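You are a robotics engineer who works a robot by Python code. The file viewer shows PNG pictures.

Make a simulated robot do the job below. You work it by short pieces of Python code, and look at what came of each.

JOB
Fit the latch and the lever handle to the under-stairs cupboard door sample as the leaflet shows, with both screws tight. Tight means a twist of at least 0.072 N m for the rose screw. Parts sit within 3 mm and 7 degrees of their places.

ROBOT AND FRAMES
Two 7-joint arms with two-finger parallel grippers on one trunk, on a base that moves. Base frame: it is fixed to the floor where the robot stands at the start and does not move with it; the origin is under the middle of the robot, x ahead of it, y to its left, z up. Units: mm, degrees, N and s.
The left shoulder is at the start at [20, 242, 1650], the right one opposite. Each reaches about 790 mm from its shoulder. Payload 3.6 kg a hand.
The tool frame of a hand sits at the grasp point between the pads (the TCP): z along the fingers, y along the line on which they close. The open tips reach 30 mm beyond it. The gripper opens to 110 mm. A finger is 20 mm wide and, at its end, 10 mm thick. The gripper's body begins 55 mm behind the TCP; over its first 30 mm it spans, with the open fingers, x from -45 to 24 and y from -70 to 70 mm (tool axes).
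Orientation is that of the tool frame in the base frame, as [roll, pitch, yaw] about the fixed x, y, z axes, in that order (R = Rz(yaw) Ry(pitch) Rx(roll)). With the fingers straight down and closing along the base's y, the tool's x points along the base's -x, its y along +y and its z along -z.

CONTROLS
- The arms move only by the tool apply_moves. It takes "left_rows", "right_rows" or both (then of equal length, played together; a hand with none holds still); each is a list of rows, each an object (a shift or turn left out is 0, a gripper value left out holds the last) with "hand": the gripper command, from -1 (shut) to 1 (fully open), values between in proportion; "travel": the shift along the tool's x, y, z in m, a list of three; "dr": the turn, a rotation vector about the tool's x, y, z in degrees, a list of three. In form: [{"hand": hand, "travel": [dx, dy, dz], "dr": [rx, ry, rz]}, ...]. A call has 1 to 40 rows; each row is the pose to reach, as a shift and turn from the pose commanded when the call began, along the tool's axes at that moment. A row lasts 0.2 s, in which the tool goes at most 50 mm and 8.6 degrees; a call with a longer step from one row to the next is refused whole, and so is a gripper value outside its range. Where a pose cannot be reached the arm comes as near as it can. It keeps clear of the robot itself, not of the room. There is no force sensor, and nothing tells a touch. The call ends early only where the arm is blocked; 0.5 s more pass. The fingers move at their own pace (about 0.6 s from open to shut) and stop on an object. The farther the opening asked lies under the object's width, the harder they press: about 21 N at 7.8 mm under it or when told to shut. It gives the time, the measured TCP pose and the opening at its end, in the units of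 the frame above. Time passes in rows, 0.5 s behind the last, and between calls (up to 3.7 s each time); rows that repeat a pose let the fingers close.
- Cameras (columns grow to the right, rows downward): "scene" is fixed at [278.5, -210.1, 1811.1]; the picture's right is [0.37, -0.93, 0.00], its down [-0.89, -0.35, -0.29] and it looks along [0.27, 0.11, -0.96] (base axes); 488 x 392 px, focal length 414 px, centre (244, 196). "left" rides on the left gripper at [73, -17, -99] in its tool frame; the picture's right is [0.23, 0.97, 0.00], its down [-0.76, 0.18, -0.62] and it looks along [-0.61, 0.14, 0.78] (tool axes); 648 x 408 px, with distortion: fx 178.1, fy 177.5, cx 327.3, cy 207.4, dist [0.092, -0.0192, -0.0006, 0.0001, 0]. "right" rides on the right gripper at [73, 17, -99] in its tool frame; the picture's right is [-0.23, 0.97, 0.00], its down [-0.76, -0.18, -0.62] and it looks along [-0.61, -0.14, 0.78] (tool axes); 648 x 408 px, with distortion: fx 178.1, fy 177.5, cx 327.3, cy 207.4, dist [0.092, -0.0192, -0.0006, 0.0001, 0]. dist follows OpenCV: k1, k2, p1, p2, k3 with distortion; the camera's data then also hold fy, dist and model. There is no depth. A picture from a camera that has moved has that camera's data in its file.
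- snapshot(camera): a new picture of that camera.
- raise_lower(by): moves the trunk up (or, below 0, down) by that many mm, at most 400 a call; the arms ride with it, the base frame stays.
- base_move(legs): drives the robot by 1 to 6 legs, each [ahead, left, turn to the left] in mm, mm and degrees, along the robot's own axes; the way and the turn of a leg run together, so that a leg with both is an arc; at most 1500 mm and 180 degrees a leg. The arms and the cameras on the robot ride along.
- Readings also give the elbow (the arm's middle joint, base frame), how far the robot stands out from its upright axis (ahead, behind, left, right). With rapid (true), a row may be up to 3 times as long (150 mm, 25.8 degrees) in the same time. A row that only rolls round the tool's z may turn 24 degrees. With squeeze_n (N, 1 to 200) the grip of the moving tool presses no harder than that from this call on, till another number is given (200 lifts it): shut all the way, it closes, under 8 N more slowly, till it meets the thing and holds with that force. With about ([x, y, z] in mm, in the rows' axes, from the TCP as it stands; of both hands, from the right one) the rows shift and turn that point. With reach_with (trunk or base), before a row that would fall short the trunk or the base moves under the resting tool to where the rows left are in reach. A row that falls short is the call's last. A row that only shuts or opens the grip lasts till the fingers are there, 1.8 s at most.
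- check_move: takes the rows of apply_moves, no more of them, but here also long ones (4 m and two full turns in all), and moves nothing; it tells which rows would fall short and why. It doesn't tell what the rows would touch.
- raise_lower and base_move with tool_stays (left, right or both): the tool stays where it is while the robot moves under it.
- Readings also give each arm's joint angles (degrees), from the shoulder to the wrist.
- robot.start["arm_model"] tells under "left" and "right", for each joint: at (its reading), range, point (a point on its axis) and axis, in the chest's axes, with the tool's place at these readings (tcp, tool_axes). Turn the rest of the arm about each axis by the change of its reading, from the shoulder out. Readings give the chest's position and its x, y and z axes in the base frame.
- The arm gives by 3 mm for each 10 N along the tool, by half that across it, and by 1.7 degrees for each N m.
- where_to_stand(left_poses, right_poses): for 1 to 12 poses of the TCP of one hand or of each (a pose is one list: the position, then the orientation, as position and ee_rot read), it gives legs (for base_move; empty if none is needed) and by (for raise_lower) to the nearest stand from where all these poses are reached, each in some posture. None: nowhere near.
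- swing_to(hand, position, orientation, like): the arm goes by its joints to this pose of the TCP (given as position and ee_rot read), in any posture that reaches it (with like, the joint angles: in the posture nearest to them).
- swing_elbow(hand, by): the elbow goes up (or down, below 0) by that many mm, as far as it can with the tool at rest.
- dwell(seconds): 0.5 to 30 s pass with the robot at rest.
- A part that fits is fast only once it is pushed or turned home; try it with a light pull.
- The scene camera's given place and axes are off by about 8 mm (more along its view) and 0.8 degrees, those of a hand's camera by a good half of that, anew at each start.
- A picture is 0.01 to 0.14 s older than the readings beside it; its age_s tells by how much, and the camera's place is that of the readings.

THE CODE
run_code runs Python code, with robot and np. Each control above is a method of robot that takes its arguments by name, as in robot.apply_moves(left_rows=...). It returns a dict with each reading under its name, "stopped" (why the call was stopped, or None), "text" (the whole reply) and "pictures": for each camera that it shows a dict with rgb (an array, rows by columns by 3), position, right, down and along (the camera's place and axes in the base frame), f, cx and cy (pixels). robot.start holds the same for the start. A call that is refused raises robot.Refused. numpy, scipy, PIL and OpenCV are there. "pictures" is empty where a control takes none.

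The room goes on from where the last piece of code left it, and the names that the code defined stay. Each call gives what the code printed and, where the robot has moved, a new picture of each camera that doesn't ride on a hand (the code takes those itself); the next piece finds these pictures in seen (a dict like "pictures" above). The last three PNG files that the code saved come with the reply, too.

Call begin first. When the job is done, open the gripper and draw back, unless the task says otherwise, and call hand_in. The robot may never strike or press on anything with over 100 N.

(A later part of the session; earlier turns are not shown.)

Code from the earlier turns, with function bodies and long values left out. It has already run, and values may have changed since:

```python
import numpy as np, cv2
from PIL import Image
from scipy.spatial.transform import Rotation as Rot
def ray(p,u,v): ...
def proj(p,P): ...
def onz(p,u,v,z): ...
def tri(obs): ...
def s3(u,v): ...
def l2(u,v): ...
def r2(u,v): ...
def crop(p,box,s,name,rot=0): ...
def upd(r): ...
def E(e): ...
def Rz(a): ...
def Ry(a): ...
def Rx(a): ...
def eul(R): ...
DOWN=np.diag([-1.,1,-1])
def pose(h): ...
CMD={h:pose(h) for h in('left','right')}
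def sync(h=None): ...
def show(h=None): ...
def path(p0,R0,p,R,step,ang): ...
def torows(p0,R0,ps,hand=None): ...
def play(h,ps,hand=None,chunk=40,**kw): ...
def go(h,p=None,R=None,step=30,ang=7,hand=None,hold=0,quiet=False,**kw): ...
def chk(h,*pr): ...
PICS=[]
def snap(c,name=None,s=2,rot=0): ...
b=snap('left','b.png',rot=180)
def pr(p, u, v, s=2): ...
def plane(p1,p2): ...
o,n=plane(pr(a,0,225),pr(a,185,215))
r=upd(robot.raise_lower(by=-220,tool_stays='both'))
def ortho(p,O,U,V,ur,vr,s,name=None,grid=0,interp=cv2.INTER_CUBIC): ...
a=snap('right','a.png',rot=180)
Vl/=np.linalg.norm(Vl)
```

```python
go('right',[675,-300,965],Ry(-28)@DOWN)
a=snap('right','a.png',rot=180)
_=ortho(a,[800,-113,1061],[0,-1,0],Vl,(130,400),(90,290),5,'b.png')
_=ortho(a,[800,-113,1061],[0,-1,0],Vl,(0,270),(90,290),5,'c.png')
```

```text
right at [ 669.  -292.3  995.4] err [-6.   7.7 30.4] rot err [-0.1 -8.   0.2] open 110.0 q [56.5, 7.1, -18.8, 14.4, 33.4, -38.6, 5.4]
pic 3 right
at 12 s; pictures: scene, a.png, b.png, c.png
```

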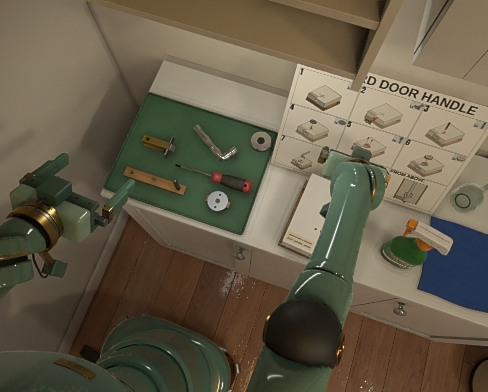

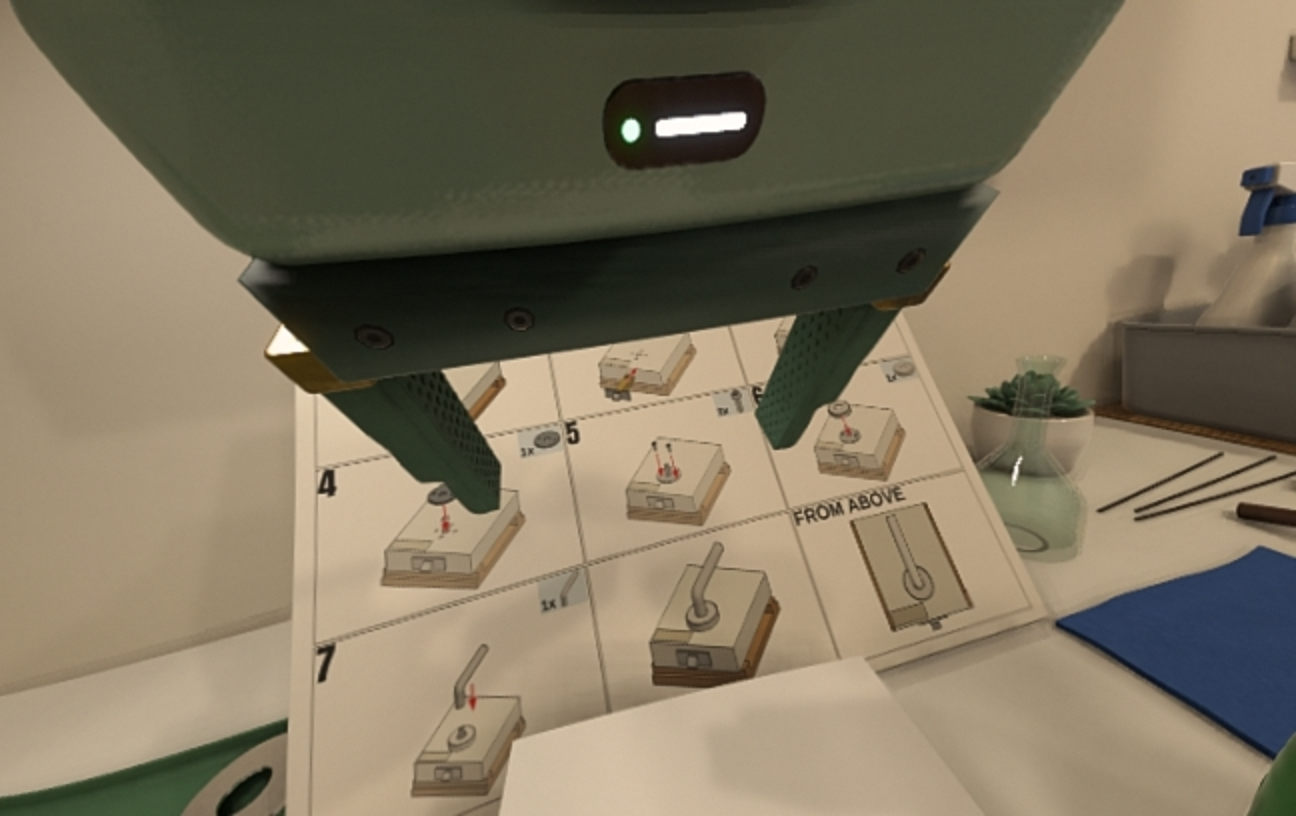

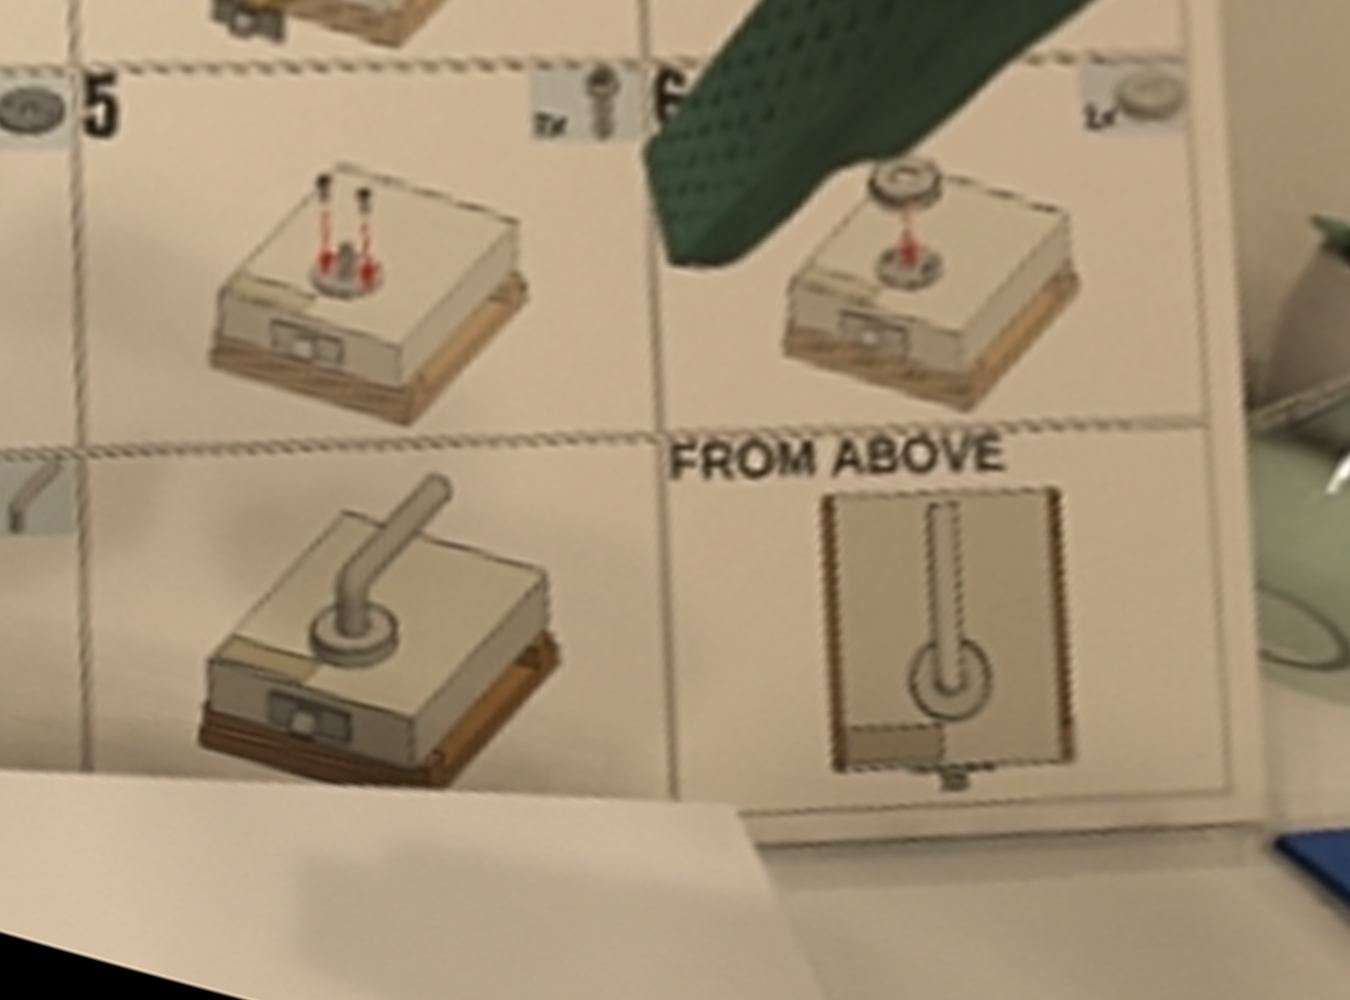

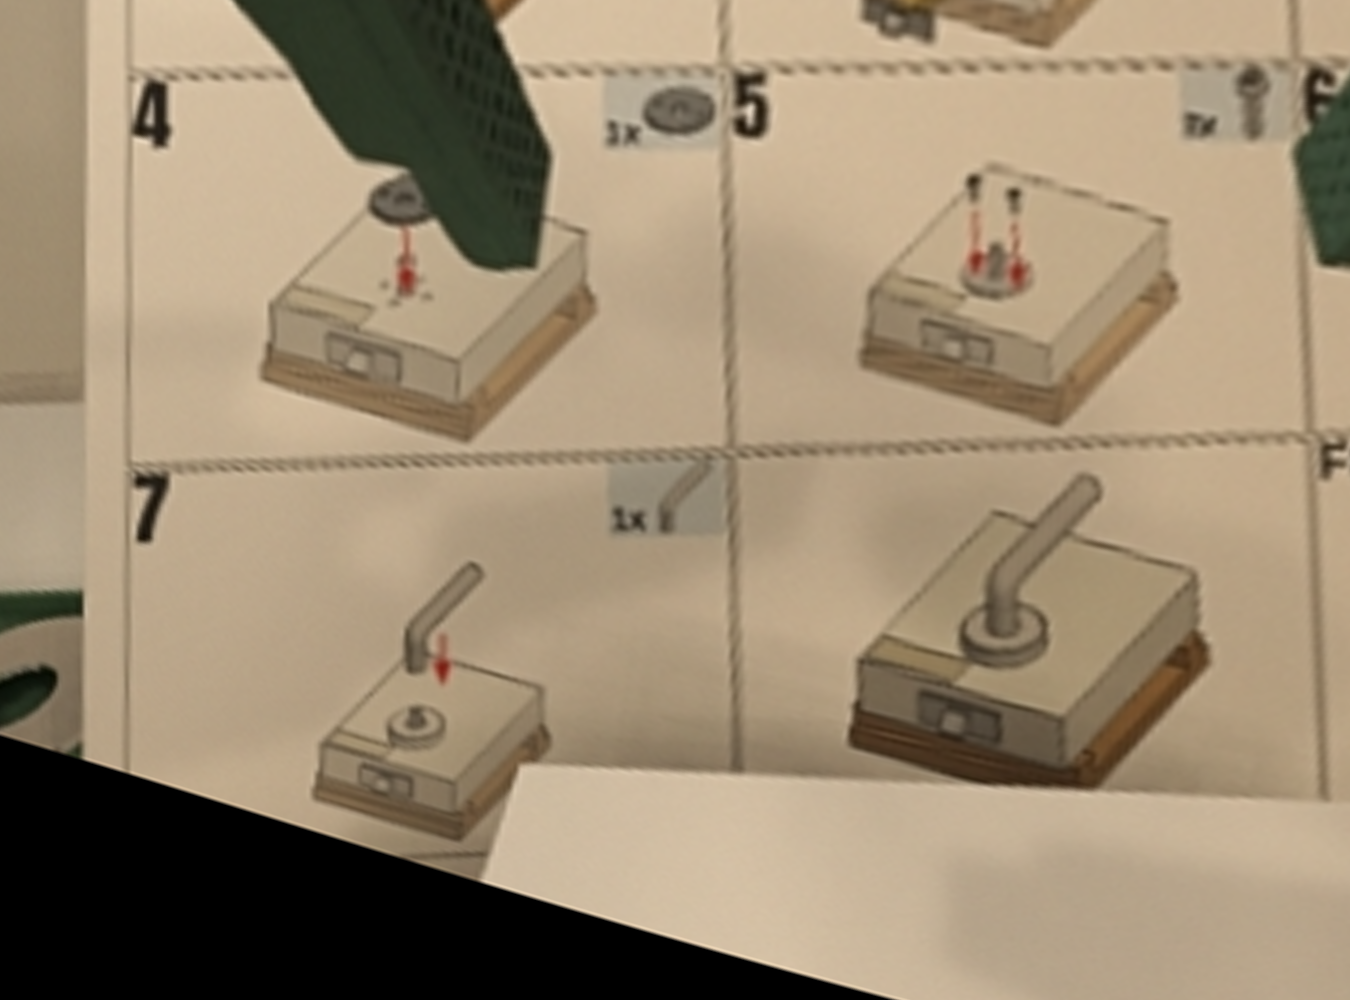

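```python
def play(h,ps,hand=None,chunk=40,tol=4,**kw):
    for i in range(0,len(ps),chunk):
        p0,R0=CMD[h];c=ps[i:i+chunk]
        r=upd(robot.apply_moves(**{h+'_rows':torows(p0,R0,c,hand)},**kw))
        CMD[h]=c[-1]
        pm,Rm=pose(h);e=np.linalg.norm(pm-c[-1][0]);ea=np.degrees(Rot.from_matrix(Rm@c[-1][1].T).magnitude())
        extra=[l for l in r['text'].split('\n') if l.split(':')[0] not in r]
        if extra:print('TEXT',extra)
        if r['stopped'] or e>tol or ea>3:
            print('OFF/STOPPED',r['stopped'],round(e,1),round(ea,1),[k for k in r if k not in robot.start])
            if r['stopped'] or e>12 or ea>5: sync(h)
            r['off']=True
            return r
    return r
sync('right')
p,R=pose('right')
r=go('right',p+[-120,0,40]);print(r['text'])
print('floor/wall',onz(*r2(915,160),0),onz(*r2(940,0),0),onz(*s3(385,655),0),onz(*s3(170,1150),0))
print('cabinet foot',onz(*s3(520,750),0),onz(*s3(1280,1020),0))
print('base front',onz(*s3(640,1060),300),onz(*s3(450,950),300),onz(*s3(250,1055),100))
print('knob',tri([s3(955,845),r2(585,305),l2(299,143)]))
```

```text
right at [ 546.5 -293.8 1035.5] err [-2.5 -1.5  0.1] rot err [ 0.  -0.1 -0.3] open 110.0 q [21.0, 21.6, -16.2, 86.2, 38.2, -77.0, 36.9]
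time_s: 13.9
left_position: [396.5, 107.7, 1176.8]
left_ee_rot: [179.6, 55.1, 179.5]
left_opening: 110.0
left_joint angles: [0.4, 2.7, -33.0, 133.6, 5.2, -99.7, 55.8]
left_elbow: [45.9, 241.2, 1116.8]
right_position: [546.5, -293.8, 1035.5]
right_ee_rot: [-179.8, 36.1, 180.0]
right_opening: 110.0
right_joint angles: [21.0, 21.6, -16.2, 86.2, 38.2, -77.0, 36.9]
right_elbow: [153.5, -349.2, 1164.0]
right joints allow a turn about the tool's z of: [120.0, -290.0]
trunk travel left (down, up): [-543.0, 220.0]
robot x, y, heading: [-1.7, -1.2, -0.0]
stands out: [574.0, 270.0, 313.0, 417.0]
chest position: [6.7, 0.6, 1429.5]
chest axes: [[0.9999, 0.0, -0.0163], [0.0, 1.0, 0.0001], [0.0163, -0.0001, 0.9999]]
floor/wall [532.9036907  452.63052093   0.        ] [250.92114771 437.36964854   0.        ] [502.70979966 442.26436151   0.        ] [-217.68275755  404.54517989    0.        ]
cabinet foot [447.3419073  194.05055022   0.        ] [ 495.40833233 -936.1658562     0.        ]
base front [ 146.42756975 -148.62678142  300.        ] [174.93573173 104.87132302 300.        ] [-52.62636475 330.3140812  100.        ]
knob (array([ 462.6, -353.4,  658.9]), [np.float64(10.0), np.float64(5.9), np.float64(4.6)])
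at 14 s; pictures: scene
```

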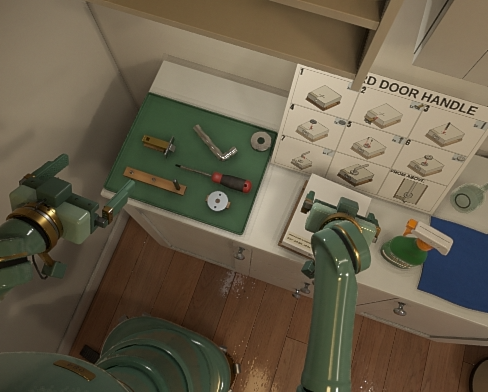

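```python
r=upd(robot.raise_lower(by=-130,tool_stays='right'));print(r['text']);sync()
r=upd(robot.base_move(legs=[[70,0,0]],tool_stays='right'));print(r['text']);sync()
```

```text
time_s: 16.4
left_position: [398.3, 107.7, 1048.5]
left_ee_rot: [179.7, 55.1, 179.5]
left_opening: 110.0
left_joint angles: [0.4, 2.4, -34.0, 136.5, 3.4, -100.3, 55.4]
left_elbow: [48.2, 235.6, 985.5]
right_position: [549.0, -293.9, 1036.3]
right_ee_rot: [-179.8, 35.9, 179.6]
right_opening: 110.0
right_joint angles: [28.8, 22.5, -9.9, 105.3, 54.5, -109.2, 50.0]
right_elbow: [193.8, -355.9, 1046.5]
trunk travel left (down, up): [-413.0, 350.0]
robot x, y, heading: [-1.7, -1.2, -0.0]
stands out: [575.0, 270.0, 311.0, 423.0]
chest position: [24.1, -0.1, 1300.6]
chest axes: [[0.9978, 0.0, -0.0659], [0.0, 1.0, 0.0002], [0.0659, -0.0002, 0.9978]]
time_s: 18.6
left_position: [467.6, 109.4, 1047.3]
left_ee_rot: [179.7, 55.1, 179.5]
left_opening: 110.0
left_joint angles: [0.3, 2.4, -34.1, 136.4, 3.3, -100.2, 55.4]
left_elbow: [117.5, 241.1, 984.3]
right_position: [548.2, -293.8, 1035.9]
right_ee_rot: [-179.8, 35.9, 179.6]
right_opening: 110.0
right_joint angles: [17.3, 24.9, -6.1, 121.5, 58.8, -116.2, 56.5]
right_elbow: [208.1, -374.5, 1028.7]
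trunk travel left (down, up): [-413.0, 350.0]
robot x, y, heading: [68.3, 0.0, 0.3]
stands out: [504.0, 303.0, 312.0, 438.0]
chest position: [93.1, -0.5, 1299.6]
chest axes: [[0.9979, 0.0, -0.0651], [0.0, 1.0, 0.0001], [0.0651, -0.0001, 0.9979]]
at 19 s; pictures: scene
```

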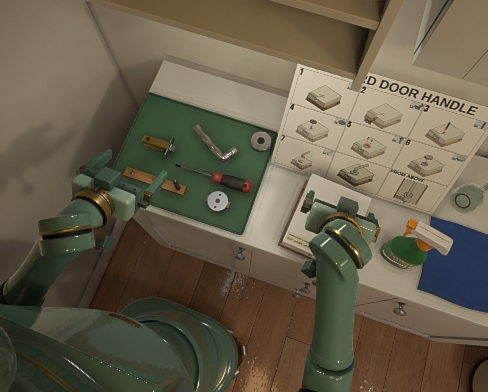

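```python
go('right',[540,-291,980],DOWN)
go('right',[545,-291,935],DOWN)
a=snap('right','a.png',rot=180)
def top(p,c,z,half=60,s=8,name=None,grid=10,hy=None):
    hy=hy or half
    im=ortho(p,[c[0],c[1],z],[0,-1,0],[-1,0,0],(-hy,hy),(-half,half),s).copy()
    if grid:
        for y in range(int(np.ceil((c[1]-hy)/grid)*grid),int(c[1]+hy)+1,grid):
            u=int(round((c[1]-y+hy)*s));cv2.line(im,(u,0),(u,8),(0,255,255),1);cv2.putText(im,str(y),(u-14,20),0,0.35,(0,255,255),1)
        for x in range(int(np.ceil((c[0]-half)/grid)*grid),int(c[0]+half)+1,grid):
            v=int(round((c[0]-x+half)*s));cv2.line(im,(0,v),(8,v),(0,255,255),1);cv2.putText(im,str(x),(10,v+4),0,0.35,(0,255,255),1)
    if name:Image.fromarray(im).save(name)
    return im
_=top(a,[540,-291],871,80,7,'b.png')
```

```text
right at [ 539.5 -289.9  980. ] err [-0.5  1.1  0. ] rot err [-0.1  0.1  0.3] open 110.0 q [36.4, 30.7, -24.5, 95.1, 100.7, -146.7, 84.4]
right at [ 544.5 -288.   934.9] err [-0.5  3.  -0.1] rot err [0.1 0.1 0.4] open 110.0 q [33.4, 28.0, -24.1, 89.4, 87.0, -134.6, 71.5]
pic 4 right
at 21 s; pictures: scene, a.png, b.png
```

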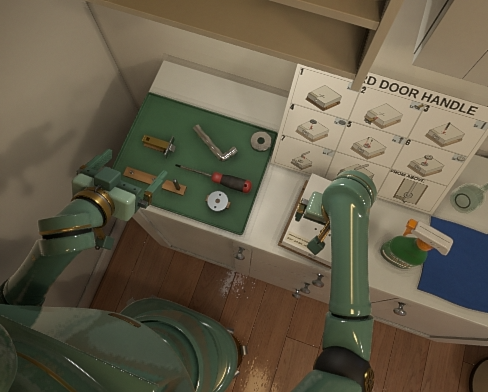

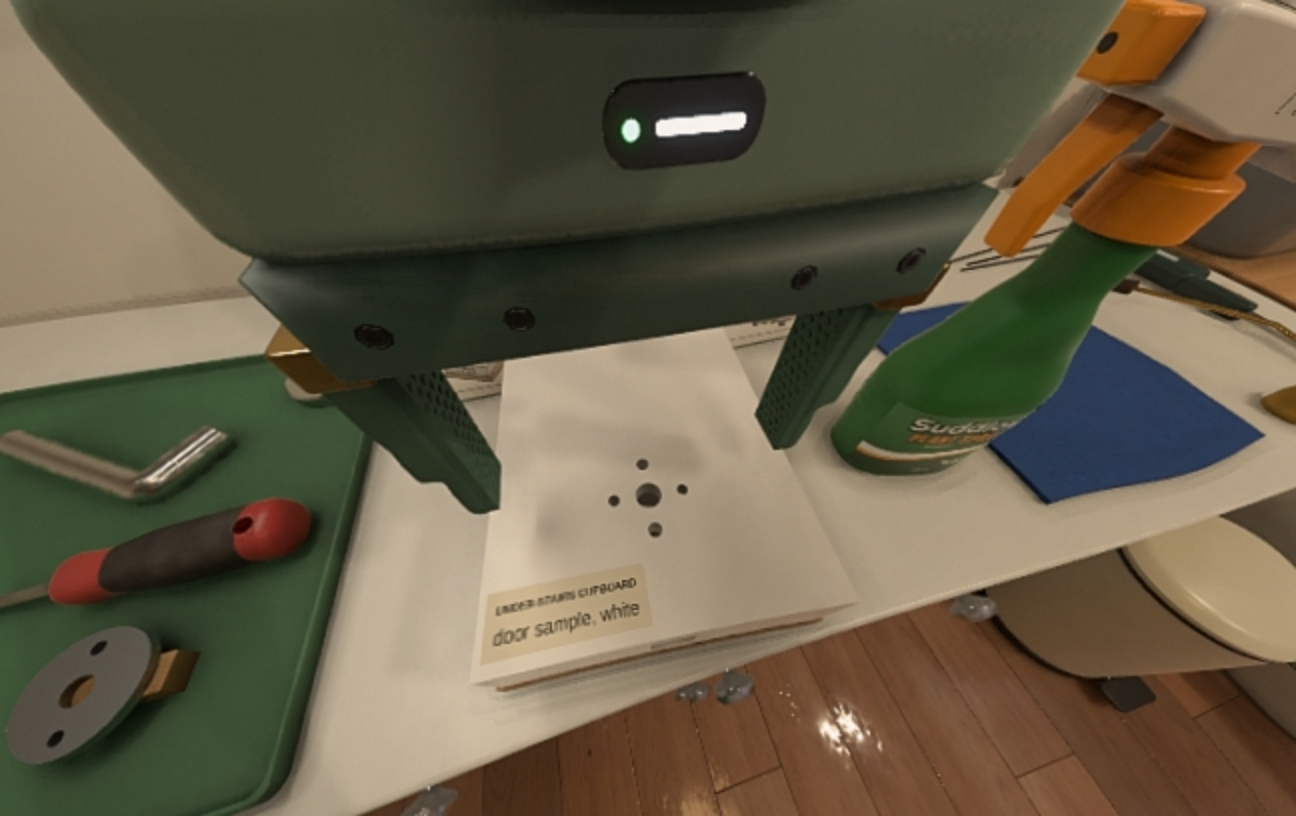

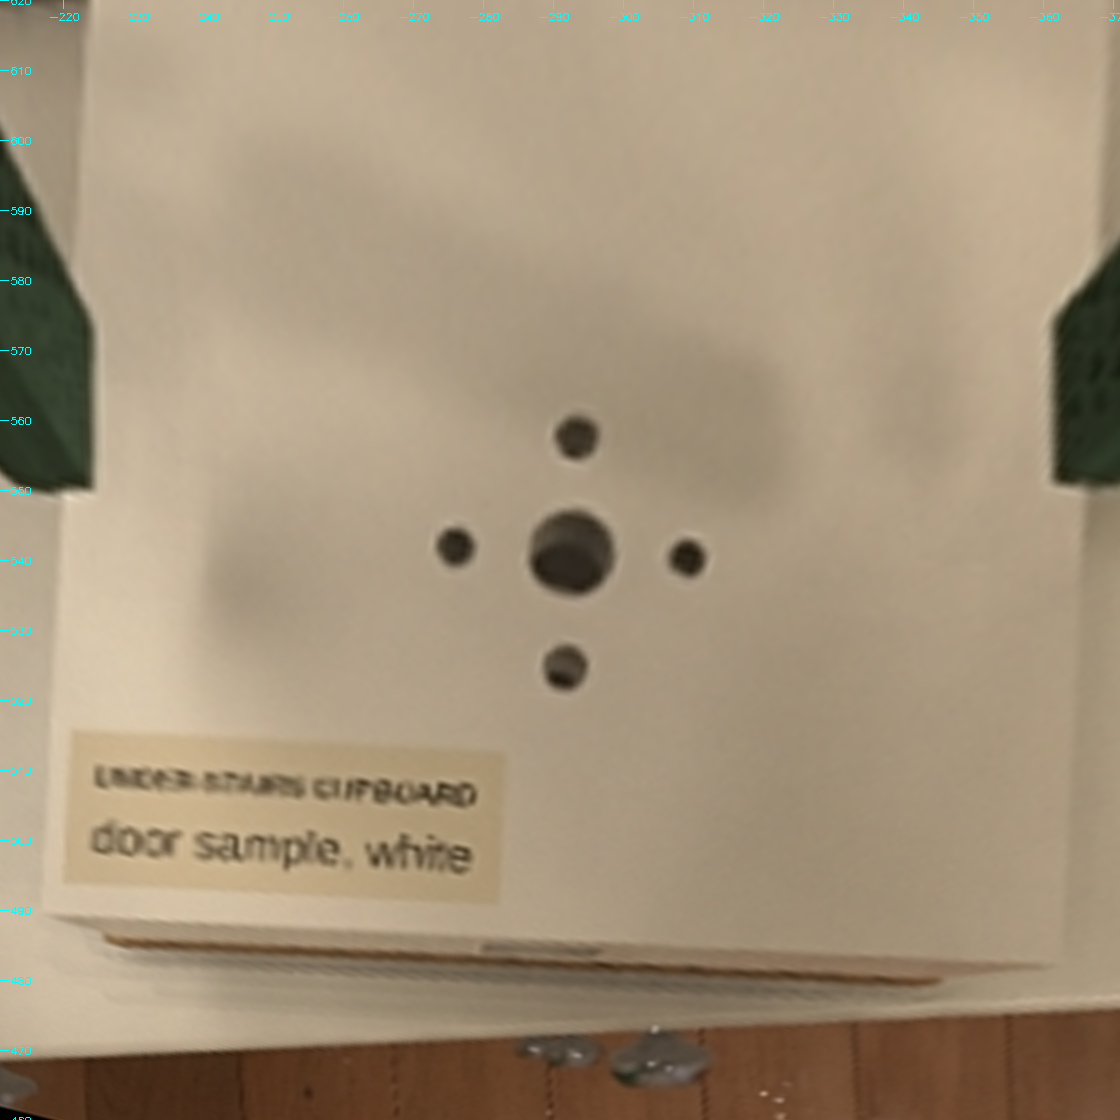

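```python
_go=go
def go(h,p=None,R=None,blend=0.0,**kw):
    if blend:
        pm,Rm=pose(h);p0,R0=CMD[h]
        if p is None:p=p0
        if R is None:R=R0
        CMD[h]=(p0+blend*(pm-p0),R0@Rot.from_rotvec(blend*Rot.from_matrix(R0.T@Rm).as_rotvec()).as_matrix())
    return _go(h,p,R,**kw)
def fly(h,p=None,R=None,**kw):return go(h,p,R,blend=0.5,**kw)
calR=[4]
for p,R in [([540,-291,925],Rz(-45)@DOWN),([540,-280,925],Rz(-85)@DOWN),([520,-270,930],Rz(-20)@DOWN),([540,-291,925],Rz(45)@DOWN),([540,-280,925],Rz(90)@DOWN),([540,-270,930],Rz(135)@DOWN),([540,-270,930],Rz(180)@DOWN),([540,-260,950],Rz(90)@DOWN),([560,-280,940],DOWN),([530,-290,930],Ry(-25)@DOWN),([490,-290,915],Ry(-40)@DOWN)]:
    r=fly('right',p,R,ang=8)
    if r.get('off'):break
    calR.append(snap('right')['id'])
ims=[top(PICS[i],[541,-292],871,30,5,grid=0) for i in calR]
while len(ims)%4:ims.append(ims[0]*0)
Image.fromarray(np.vstack([np.hstack(ims[i:i+4]) for i in range(0,len(ims),4)])).save('a.png')
Image.fromarray(PICS[-1]['rgb'][::-1,::-1]).resize((1296,816),Image.BICUBIC).save('b.png')
```

```text
right at [ 541.3 -293.   924.5] err [ 1.3 -2.  -0.5] rot err [ 0.1  0.1 -0.3] open 110.0 q [31.4, 27.2, -22.3, 89.3, 84.4, -133.8, 114.9]
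pic 5 right
right at [ 538.7 -279.9  924.1] err [-1.3  0.1 -0.9] rot err [-0.1 -0.2  0.1] open 110.0 q [30.6, 24.4, -20.8, 90.3, 83.1, -136.3, 156.2]
pic 6 right
right at [ 519.4 -269.4  929. ] err [-0.6  0.6 -1. ] rot err [-0.2 -0.2  0.3] open 110.0 q [29.2, 28.0, -24.7, 96.1, 87.8, -136.9, 97.3]
pic 7 right
right at [ 540.3 -291.   925.2] err [0.3 0.  0.2] rot err [0.  0.  0.4] open 110.0 q [32.4, 28.9, -24.9, 89.4, 85.3, -131.6, 24.8]
pic 8 right
right at [ 539.6 -278.9  925.1] err [-0.4  1.1  0.1] rot err [-0.1  0.2 -0.4] open 110.0 q [33.5, 29.3, -27.9, 89.9, 86.4, -131.0, -17.2]
pic 9 right
right at [ 538.6 -271.4  928.9] err [-1.4 -1.4 -1.1] rot err [-0.   0.  -0.1] open 110.0 q [34.7, 29.9, -30.3, 90.6, 87.8, -130.6, -60.4]
pic 10 right
right at [ 539.6 -269.3  931.5] err [-0.4  0.7  1.5] rot err [0.3 0.1 0.2] open 110.0 q [34.8, 29.5, -30.0, 90.6, 88.0, -131.1, -105.3]
pic 11 right
right at [ 540.2 -259.8  949.7] err [ 0.2  0.2 -0.3] rot err [-0.1 -0.3 -0.2] open 110.0 q [37.2, 30.5, -32.5, 93.0, 92.3, -134.2, -9.5]
pic 12 right
right at [ 560.3 -279.6  940.3] err [0.3 0.4 0.3] rot err [ 0.   0.2 -0.2] open 110.0 q [38.6, 29.0, -30.2, 85.7, 88.0, -130.8, 72.2]
pic 13 right
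right at [ 531.3 -291.1  930.6] err [ 1.3 -1.1  0.6] rot err [ 0.3 -0.1  0.1] open 110.0 q [16.2, 36.8, -22.5, 109.9, 57.8, -98.6, 59.9]
pic 14 right
right at [ 490.4 -290.9  915.4] err [ 0.4 -0.9  0.4] rot err [-0.1 -0.1  0.1] open 110.0 q [-1.6, 40.0, -19.8, 119.8, 32.8, -74.8, 58.4]
pic 15 right
at 41 s; pictures: scene, a.png, b.png
```

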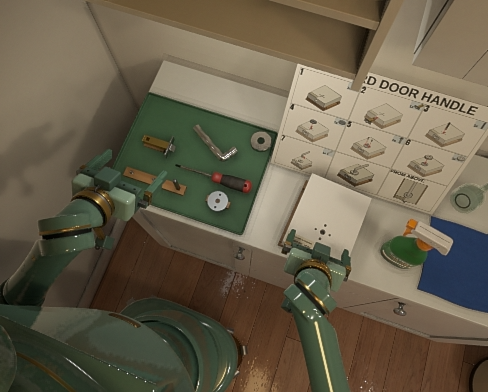

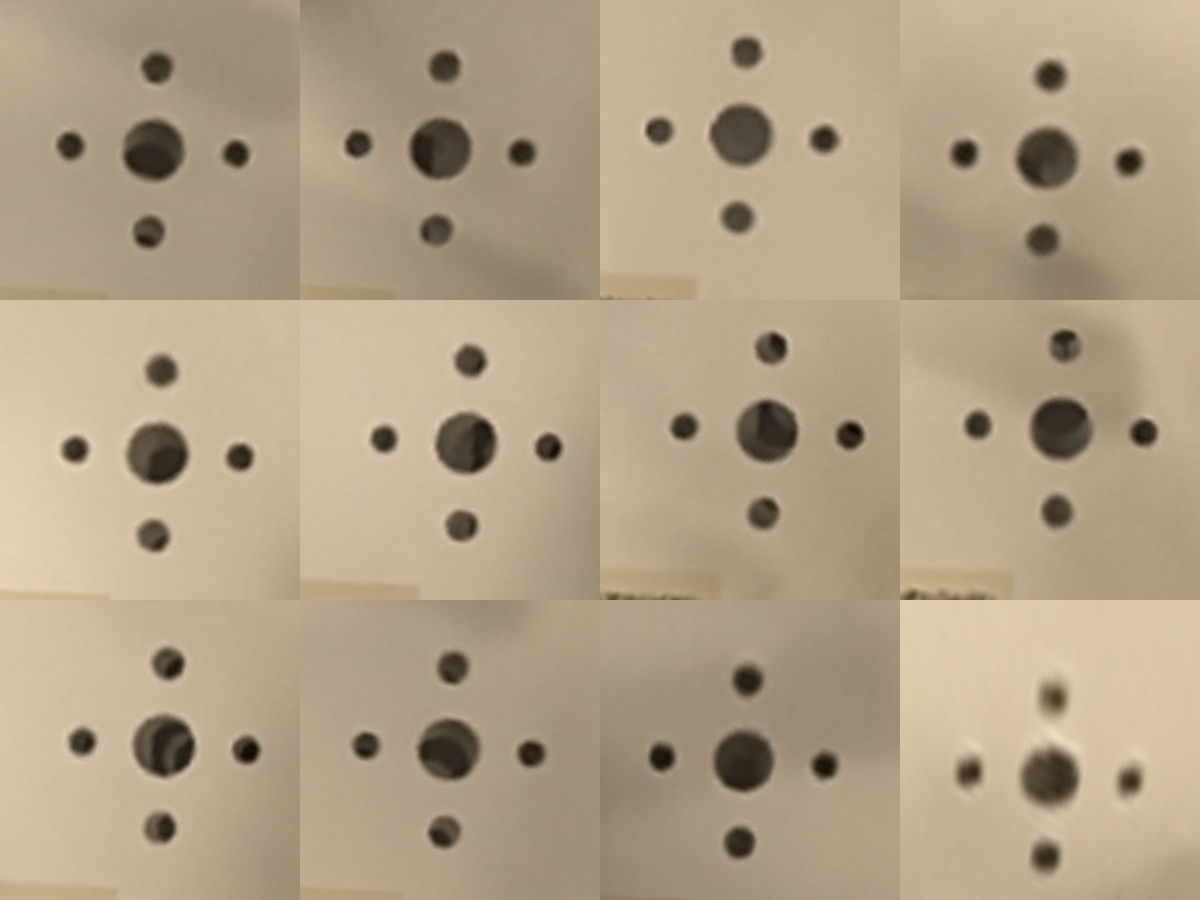

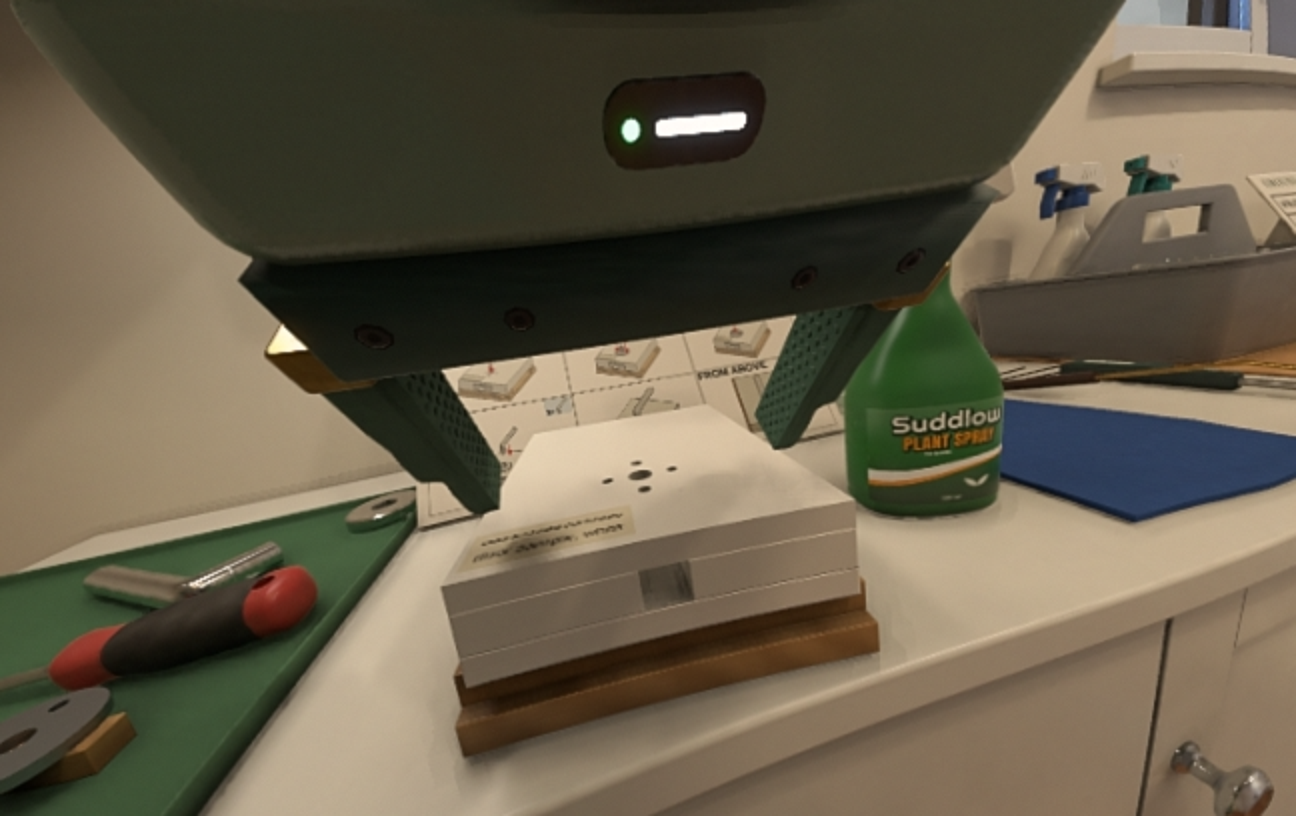

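```python
from scipy import ndimage as ndi
from scipy.optimize import least_squares
def blobs(p,c,z,half=30,s=6,thr=0.68,amin=8,amax=200):
    im=top(p,c,z,half,s,grid=0).astype(float).mean(2)
    bg=cv2.GaussianBlur(ndi.grey_closing(im,size=(int(16*s),)*2),(0,0),3*s)
    rel=im/np.maximum(bg,1)
    lab,n=ndi.label(rel<thr);out=[]
    for k in range(1,n+1):
        m=lab==k;A=m.sum()/s/s
        if amin<A<amax:
            m2=ndi.binary_dilation(m,iterations=3)
            w=np.clip((thr+0.12-rel)/0.24,0,1)*m2
            v,u=ndi.center_of_mass(w)
            out.append((np.array([c[0]+half-v/s,c[1]+half-u/s,z]),2*np.sqrt(A/np.pi)))
    return out
OBS=[]  # (pic id, name, uv)
HOL={'C':(0,0),'L':(0.8,16.5),'R':(-0.8,-16.5),'B':(16.5,-0.8),'F':(-16.5,0.8)}
def addholes(i,c=(541,-292),z=871):
    p=PICS[i];bl=blobs(p,c,z);C=max(bl,key=lambda b:b[1])[0];res={}
    for k,d in HOL.items():
        b=min(bl,key=lambda b:np.linalg.norm(b[0][:2]-C[:2]-d))
        if np.linalg.norm(b[0][:2]-C[:2]-d)<3:OBS.append((i,k,proj(p,b[0])[0]));res[k]=round(b[1],1)
    print(i,C.round(1),res)
for i in calR:addholes(i)
def mount(p):
    t,R=p['tcp'];C=np.stack([p['right'],p['down'],p['along']],1)
    return R.T@(p['position']-t),R.T@C
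ms=[mount(PICS[i]) for i in calR];print(np.array([m[0] for m in ms]).round(2))
ims=[top(PICS[i],[550,-292],871,130,1.3,grid=0) for i in calR]
Image.fromarray(np.vstack([np.hstack(ims[i:i+4]) for i in range(0,len(ims),4)])).save('a.png')
```

```text
4 [ 541.  -292.6  871. ] {'C': np.float64(12.2), 'L': np.float64(5.4), 'R': np.float64(5.2), 'B': np.float64(6.1), 'F': np.float64(6.3)}
5 [ 541.3 -290.   871. ] {'C': np.float64(12.2), 'L': np.float64(5.3), 'R': np.float64(5.4), 'B': np.float64(6.1), 'F': np.float64(6.1)}
6 [ 544.1 -290.2  871. ] {'C': np.float64(12.3), 'L': np.float64(5.3), 'R': np.float64(5.5), 'B': np.float64(6.1), 'F': np.float64(6.2)}
7 [ 539.4 -291.3  871. ] {'C': np.float64(12.2), 'L': np.float64(5.5), 'R': np.float64(5.4), 'B': np.float64(6.1), 'F': np.float64(6.2)}
8 [ 540.3 -293.5  871. ] {'C': np.float64(12.3), 'L': np.float64(5.3), 'R': np.float64(5.5), 'B': np.float64(6.3), 'F': np.float64(6.3)}
9 [ 542.4 -295.2  871. ] {'C': np.float64(12.2), 'L': np.float64(5.3), 'R': np.float64(5.5), 'B': np.float64(6.3), 'F': np.float64(6.2)}
10 [ 544.8 -295.4  871. ] {'C': np.float64(12.3), 'L': np.float64(5.4), 'R': np.float64(5.6), 'B': np.float64(6.3), 'F': np.float64(6.2)}
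11 [ 545.3 -294.1  871. ] {'C': np.float64(12.3), 'L': np.float64(5.4), 'R': np.float64(5.5), 'B': np.float64(6.2), 'F': np.float64(6.2)}
12 [ 541.9 -294.8  871. ] {'C': np.float64(12.3), 'L': np.float64(5.4), 'R': np.float64(5.5), 'B': np.float64(6.4), 'F': np.float64(6.2)}
13 [ 541.1 -291.7  871. ] {'C': np.float64(12.2), 'L': np.float64(5.4), 'R': np.float64(5.4), 'B': np.float64(6.2), 'F': np.float64(6.2)}
14 [ 538.8 -290.6  871. ] {'C': np.float64(12.1), 'L': np.float64(5.5), 'R': np.float64(5.3), 'B': np.float64(6.1), 'F': np.float64(6.3)}
15 [ 535.6 -292.   871. ] {'C': np.float64(11.5), 'L': np.float64(5.4), 'R': np.float64(5.1), 'B': np.float64(5.6), 'F': np.float64(5.9)}
[[  72.17   15.17  -98.05]
 [  74.3    17.36  -97.97]
 [  72.64   19.19  -99.26]
 [  72.32   15.87  -98.98]
 [  72.65   16.7   -98.9 ]
 [  74.38   15.73  -98.62]
 [  75.83   15.99 -100.5 ]
 [  74.86   18.54  -99.23]
 [  74.03   15.83  -97.96]
 [  72.5    16.45  -98.35]
 [  74.27   18.71  -98.08]
 [  72.23   17.54  -97.98]]
at 41 s; pictures: a.png
```

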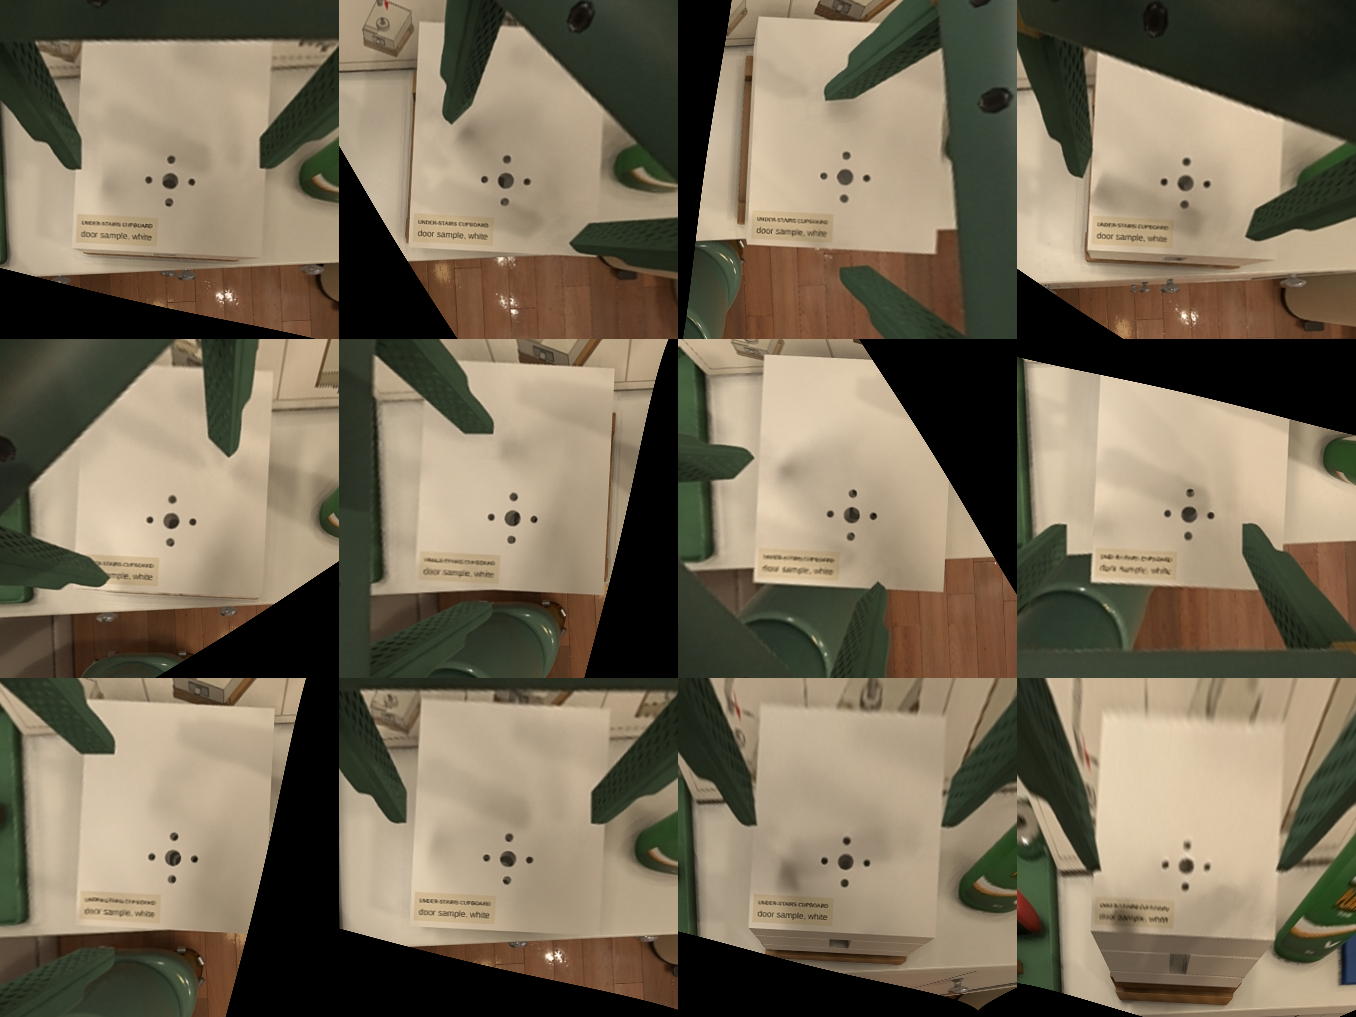

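```python
def rv(x):return Rot.from_rotvec(np.radians(x)).as_matrix()
NOM={}
def avgmount(c):
    ms=[mount(p) for p in PICS if p['cam']==c]
    return np.mean([m[0] for m in ms],0),Rot.from_matrix(np.array([m[1] for m in ms])).mean().as_matrix()
print(avgmount('right'))
def nomR(sg):
    al=np.array([-0.6068,0.1422*sg,0.782]);al/=np.linalg.norm(al);ri=np.array([0.2282*sg,0.9736,0]);ri-=al*(ri@al);ri/=np.linalg.norm(ri)
    return np.stack([ri,np.cross(al,ri),al],1)
NOM['right']=(np.array([73,17,-99.]),nomR(-1));NOM['left']=(np.array([73,-17,-99.]),nomR(1))
print(NOM['right'])
def tcp_from_cam(p):
    C=np.stack([p['right'],p['down'],p['along']],1);C=Rot.from_matrix(C).as_matrix();t,M=NOM[p['cam']]
    R=C@M.T;return p['position']-R@t,R
def camof(p,tR,mnt):
    t,R=tR;q={k:p[k] for k in('f','fy','cx','cy','dist','rgb','cam','id') if k in p};C=R@mnt[1]
    q.update(position=t+R@mnt[0],right=C[:,0],down=C[:,1],along=C[:,2],tcp=tR);return q
for src in('cam','tcp','avg'):
    def T(p):
        a=tcp_from_cam(p);b=p['tcp']
        if src=='cam':return a
        if src=='tcp':return b
        return (a[0]+b[0])/2,Rot.from_matrix(np.array([a[1],b[1]])).mean().as_matrix()
    Ts={i:T(PICS[i]) for i in calR};names=list(HOL)
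    def f(x):
        m=(NOM['right'][0]+x[:3],rv(x[3:6])@NOM['right'][1]);P=x[6:].reshape(-1,3)
        return np.concatenate([proj(camof(PICS[i],Ts[i],m),P[names.index(k)])[0]-uv for i,k,uv in OBS]+[x[:3]/10,x[3:6]/1.5])
    x0=np.r_[np.zeros(6),np.concatenate([[541+HOL[k][0],-292+HOL[k][1],871] for k in names])]
    s=least_squares(f,x0);print(src,np.sqrt(np.mean(s.fun**2)).round(2),s.x[:6].round(2),s.x[6:].reshape(-1,3).round(1))
print(np.array([np.r_[tcp_from_cam(PICS[i])[0]-PICS[i]['tcp'][0],np.degrees(Rot.from_matrix(tcp_from_cam(PICS[i])[1]@PICS[i]['tcp'][1].T).as_rotvec())] for i in calR]).round(2))
```

```text
(array([ 73.32368375,  16.91180598, -98.43966315]), array([[-2.27896392e-01, -7.61379260e-01, -6.06930685e-01],
       [ 9.73685337e-01, -1.78003223e-01, -1.42308529e-01],
       [ 3.15144044e-04, -6.23391109e-01,  7.81910114e-01]]))
(array([ 73.,  17., -99.]), array([[-2.28187491e-01, -7.61384407e-01, -6.06814843e-01],
       [ 9.73617208e-01, -1.78459246e-01, -1.42203478e-01],
       [-2.02081495e-05, -6.23254428e-01,  7.82019128e-01]]))
cam 0.47 [-1.78 -3.36 -1.69 -0.45  0.27 -1.14] [[ 543.4 -293.   869.1]
 [ 543.9 -276.1  869.2]
 [ 542.9 -309.7  869.2]
 [ 560.2 -293.5  869. ]
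 [ 526.6 -292.4  869.2]]
tcp 0.51 [ 2.43  0.27 -4.75  0.34 -0.48 -0.33] [[ 542.  -292.9  870.3]
 [ 542.8 -275.7  870.3]
 [ 541.3 -310.   870.3]
 [ 559.2 -293.7  870.3]
 [ 524.9 -292.1  870.2]]
avg 0.26 [ 0.17 -1.53 -2.94 -0.04 -0.1  -0.73] [[ 542.7 -292.9  869.7]
 [ 543.3 -275.9  869.7]
 [ 542.1 -309.8  869.8]
 [ 559.7 -293.5  869.7]
 [ 525.8 -292.2  869.7]]
[[ 1.11 -1.66 -0.79  0.03 -0.14  0.09]
 [-0.64  1.08 -0.96 -0.09  0.05  0.1 ]
 [ 1.95 -0.1   0.25  0.03  0.09 -0.08]
 [-0.04 -1.47 -0.14 -0.04  0.14 -0.09]
 [ 0.46  0.14 -0.06  0.04 -0.01  0.03]
 [ 1.05 -1.18 -0.27  0.11  0.05  0.09]
 [ 2.76 -1.15  1.58  0.12 -0.08  0.09]
 [ 2.02 -1.66  0.08 -0.08 -0.09 -0.02]
 [ 1.01 -1.2  -1.18 -0.1   0.06  0.05]
 [ 0.82 -0.58 -0.41 -0.05 -0.18  0.04]
 [-0.58  1.56 -0.99 -0.01 -0.2  -0.08]
 [ 1.13  0.41 -0.71 -0.01  0.21 -0.06]]
at 41 s; pictures: none, as the robot has not moved
```

```python
MNT={'right':(NOM['right'][0]+s.x[:3],rv(s.x[3:6])@NOM['right'][1]),'left':NOM['left']}
def Tavg(p):
    a=tcp_from_cam(p);b=p['tcp']
    return (a[0]+b[0])/2,Rot.from_matrix(np.array([a[1],b[1]])).mean().as_matrix()
def cal(p):
    if isinstance(p,(int,np.integer)):p=PICS[p]
    return camof(p,Tavg(p),MNT[p['cam']])
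def intool(p):
    if isinstance(p,(int,np.integer)):p=PICS[p]
    return camof(p,(np.zeros(3),np.eye(3)),MNT[p['cam']])
def zoom(p,c,half=40,s=10,name=None,pts=None,lines=None,flip=True,hw=None,gamma=1.0):
    # crop round pixel c, with ticks in raw pixel coordinates
    hw=hw or half;sg=-1 if flip else 1
    us=c[0]+sg*np.arange(-hw,hw,1/s);vs=c[1]+sg*np.arange(-half,half,1/s)
    uu,vv=np.meshgrid(us.astype(np.float32),vs.astype(np.float32))
    im=cv2.remap(p['rgb'],uu,vv,cv2.INTER_CUBIC)
    if gamma!=1:im=(255*(im/255.)**gamma).astype(np.uint8)
    im=im.copy()
    def tp(uv):return (int(round((sg*(uv[0]-c[0])+hw)*s)),int(round((sg*(uv[1]-c[1])+half)*s)))
    st=10 if s>=5 else 20
    for u in range(int(c[0]-hw)//st*st,int(c[0]+hw)+1,st):
        x=tp((u,0))[0];cv2.line(im,(x,0),(x,8),(0,255,255),1);cv2.putText(im,str(u),(x-12,20),0,0.35,(0,255,255),1)
    for v in range(int(c[1]-half)//st*st,int(c[1]+half)+1,st):
        y=tp((0,v))[1];cv2.line(im,(0,y),(8,y),(0,255,255),1);cv2.putText(im,str(v),(10,y+4),0,0.35,(0,255,255),1)
    if pts is not None:
        for uv in proj(p,pts):cv2.drawMarker(im,tp(uv),(255,0,0),cv2.MARKER_CROSS,9,1)
    for j,L in enumerate(lines or []):
        L=np.array(L,float);L=np.concatenate([np.linspace(L[k],L[k+1],4) for k in range(len(L)-1)])
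        cv2.polylines(im,[np.array([tp(uv) for uv in proj(p,L)])],False,[(255,0,0),(0,255,0),(255,0,255),(0,200,255)][j%4],1,cv2.LINE_AA)
    if name:Image.fromarray(im).save(name)
    return im
def save(im,name):Image.fromarray(im).save(name)
def fingers(w):
    L=[]
    for sg in(1,-1):
        L.append([[10,sg*w/2,-30],[10,sg*w/2,30],[-10,sg*w/2,30],[-10,sg*w/2,-30]]);L.append([[10,sg*w/2,30],[10,sg*(w/2+10),30],[10,sg*(w/2+10),10]])
    return L
q=intool(8)
save(np.hstack([zoom(q,proj(q,[0,55,10])[0],40,8,lines=fingers(110),gamma=.6),zoom(q,proj(q,[0,-55,10])[0],40,8,lines=fingers(110),gamma=.6)]),'a.png')
print([top(cal(i),[541,-292],869.7).shape for i in [4]])
top(cal(13),[575,-292],869.7,110,5,'b.png');
a=cal(15);zoom(a,proj(a,[488,-290,850])[0],60,6,'c.png',hw=120);
```

```text
[(960, 960, 3)]
at 41 s; pictures: a.png, b.png, c.png
```

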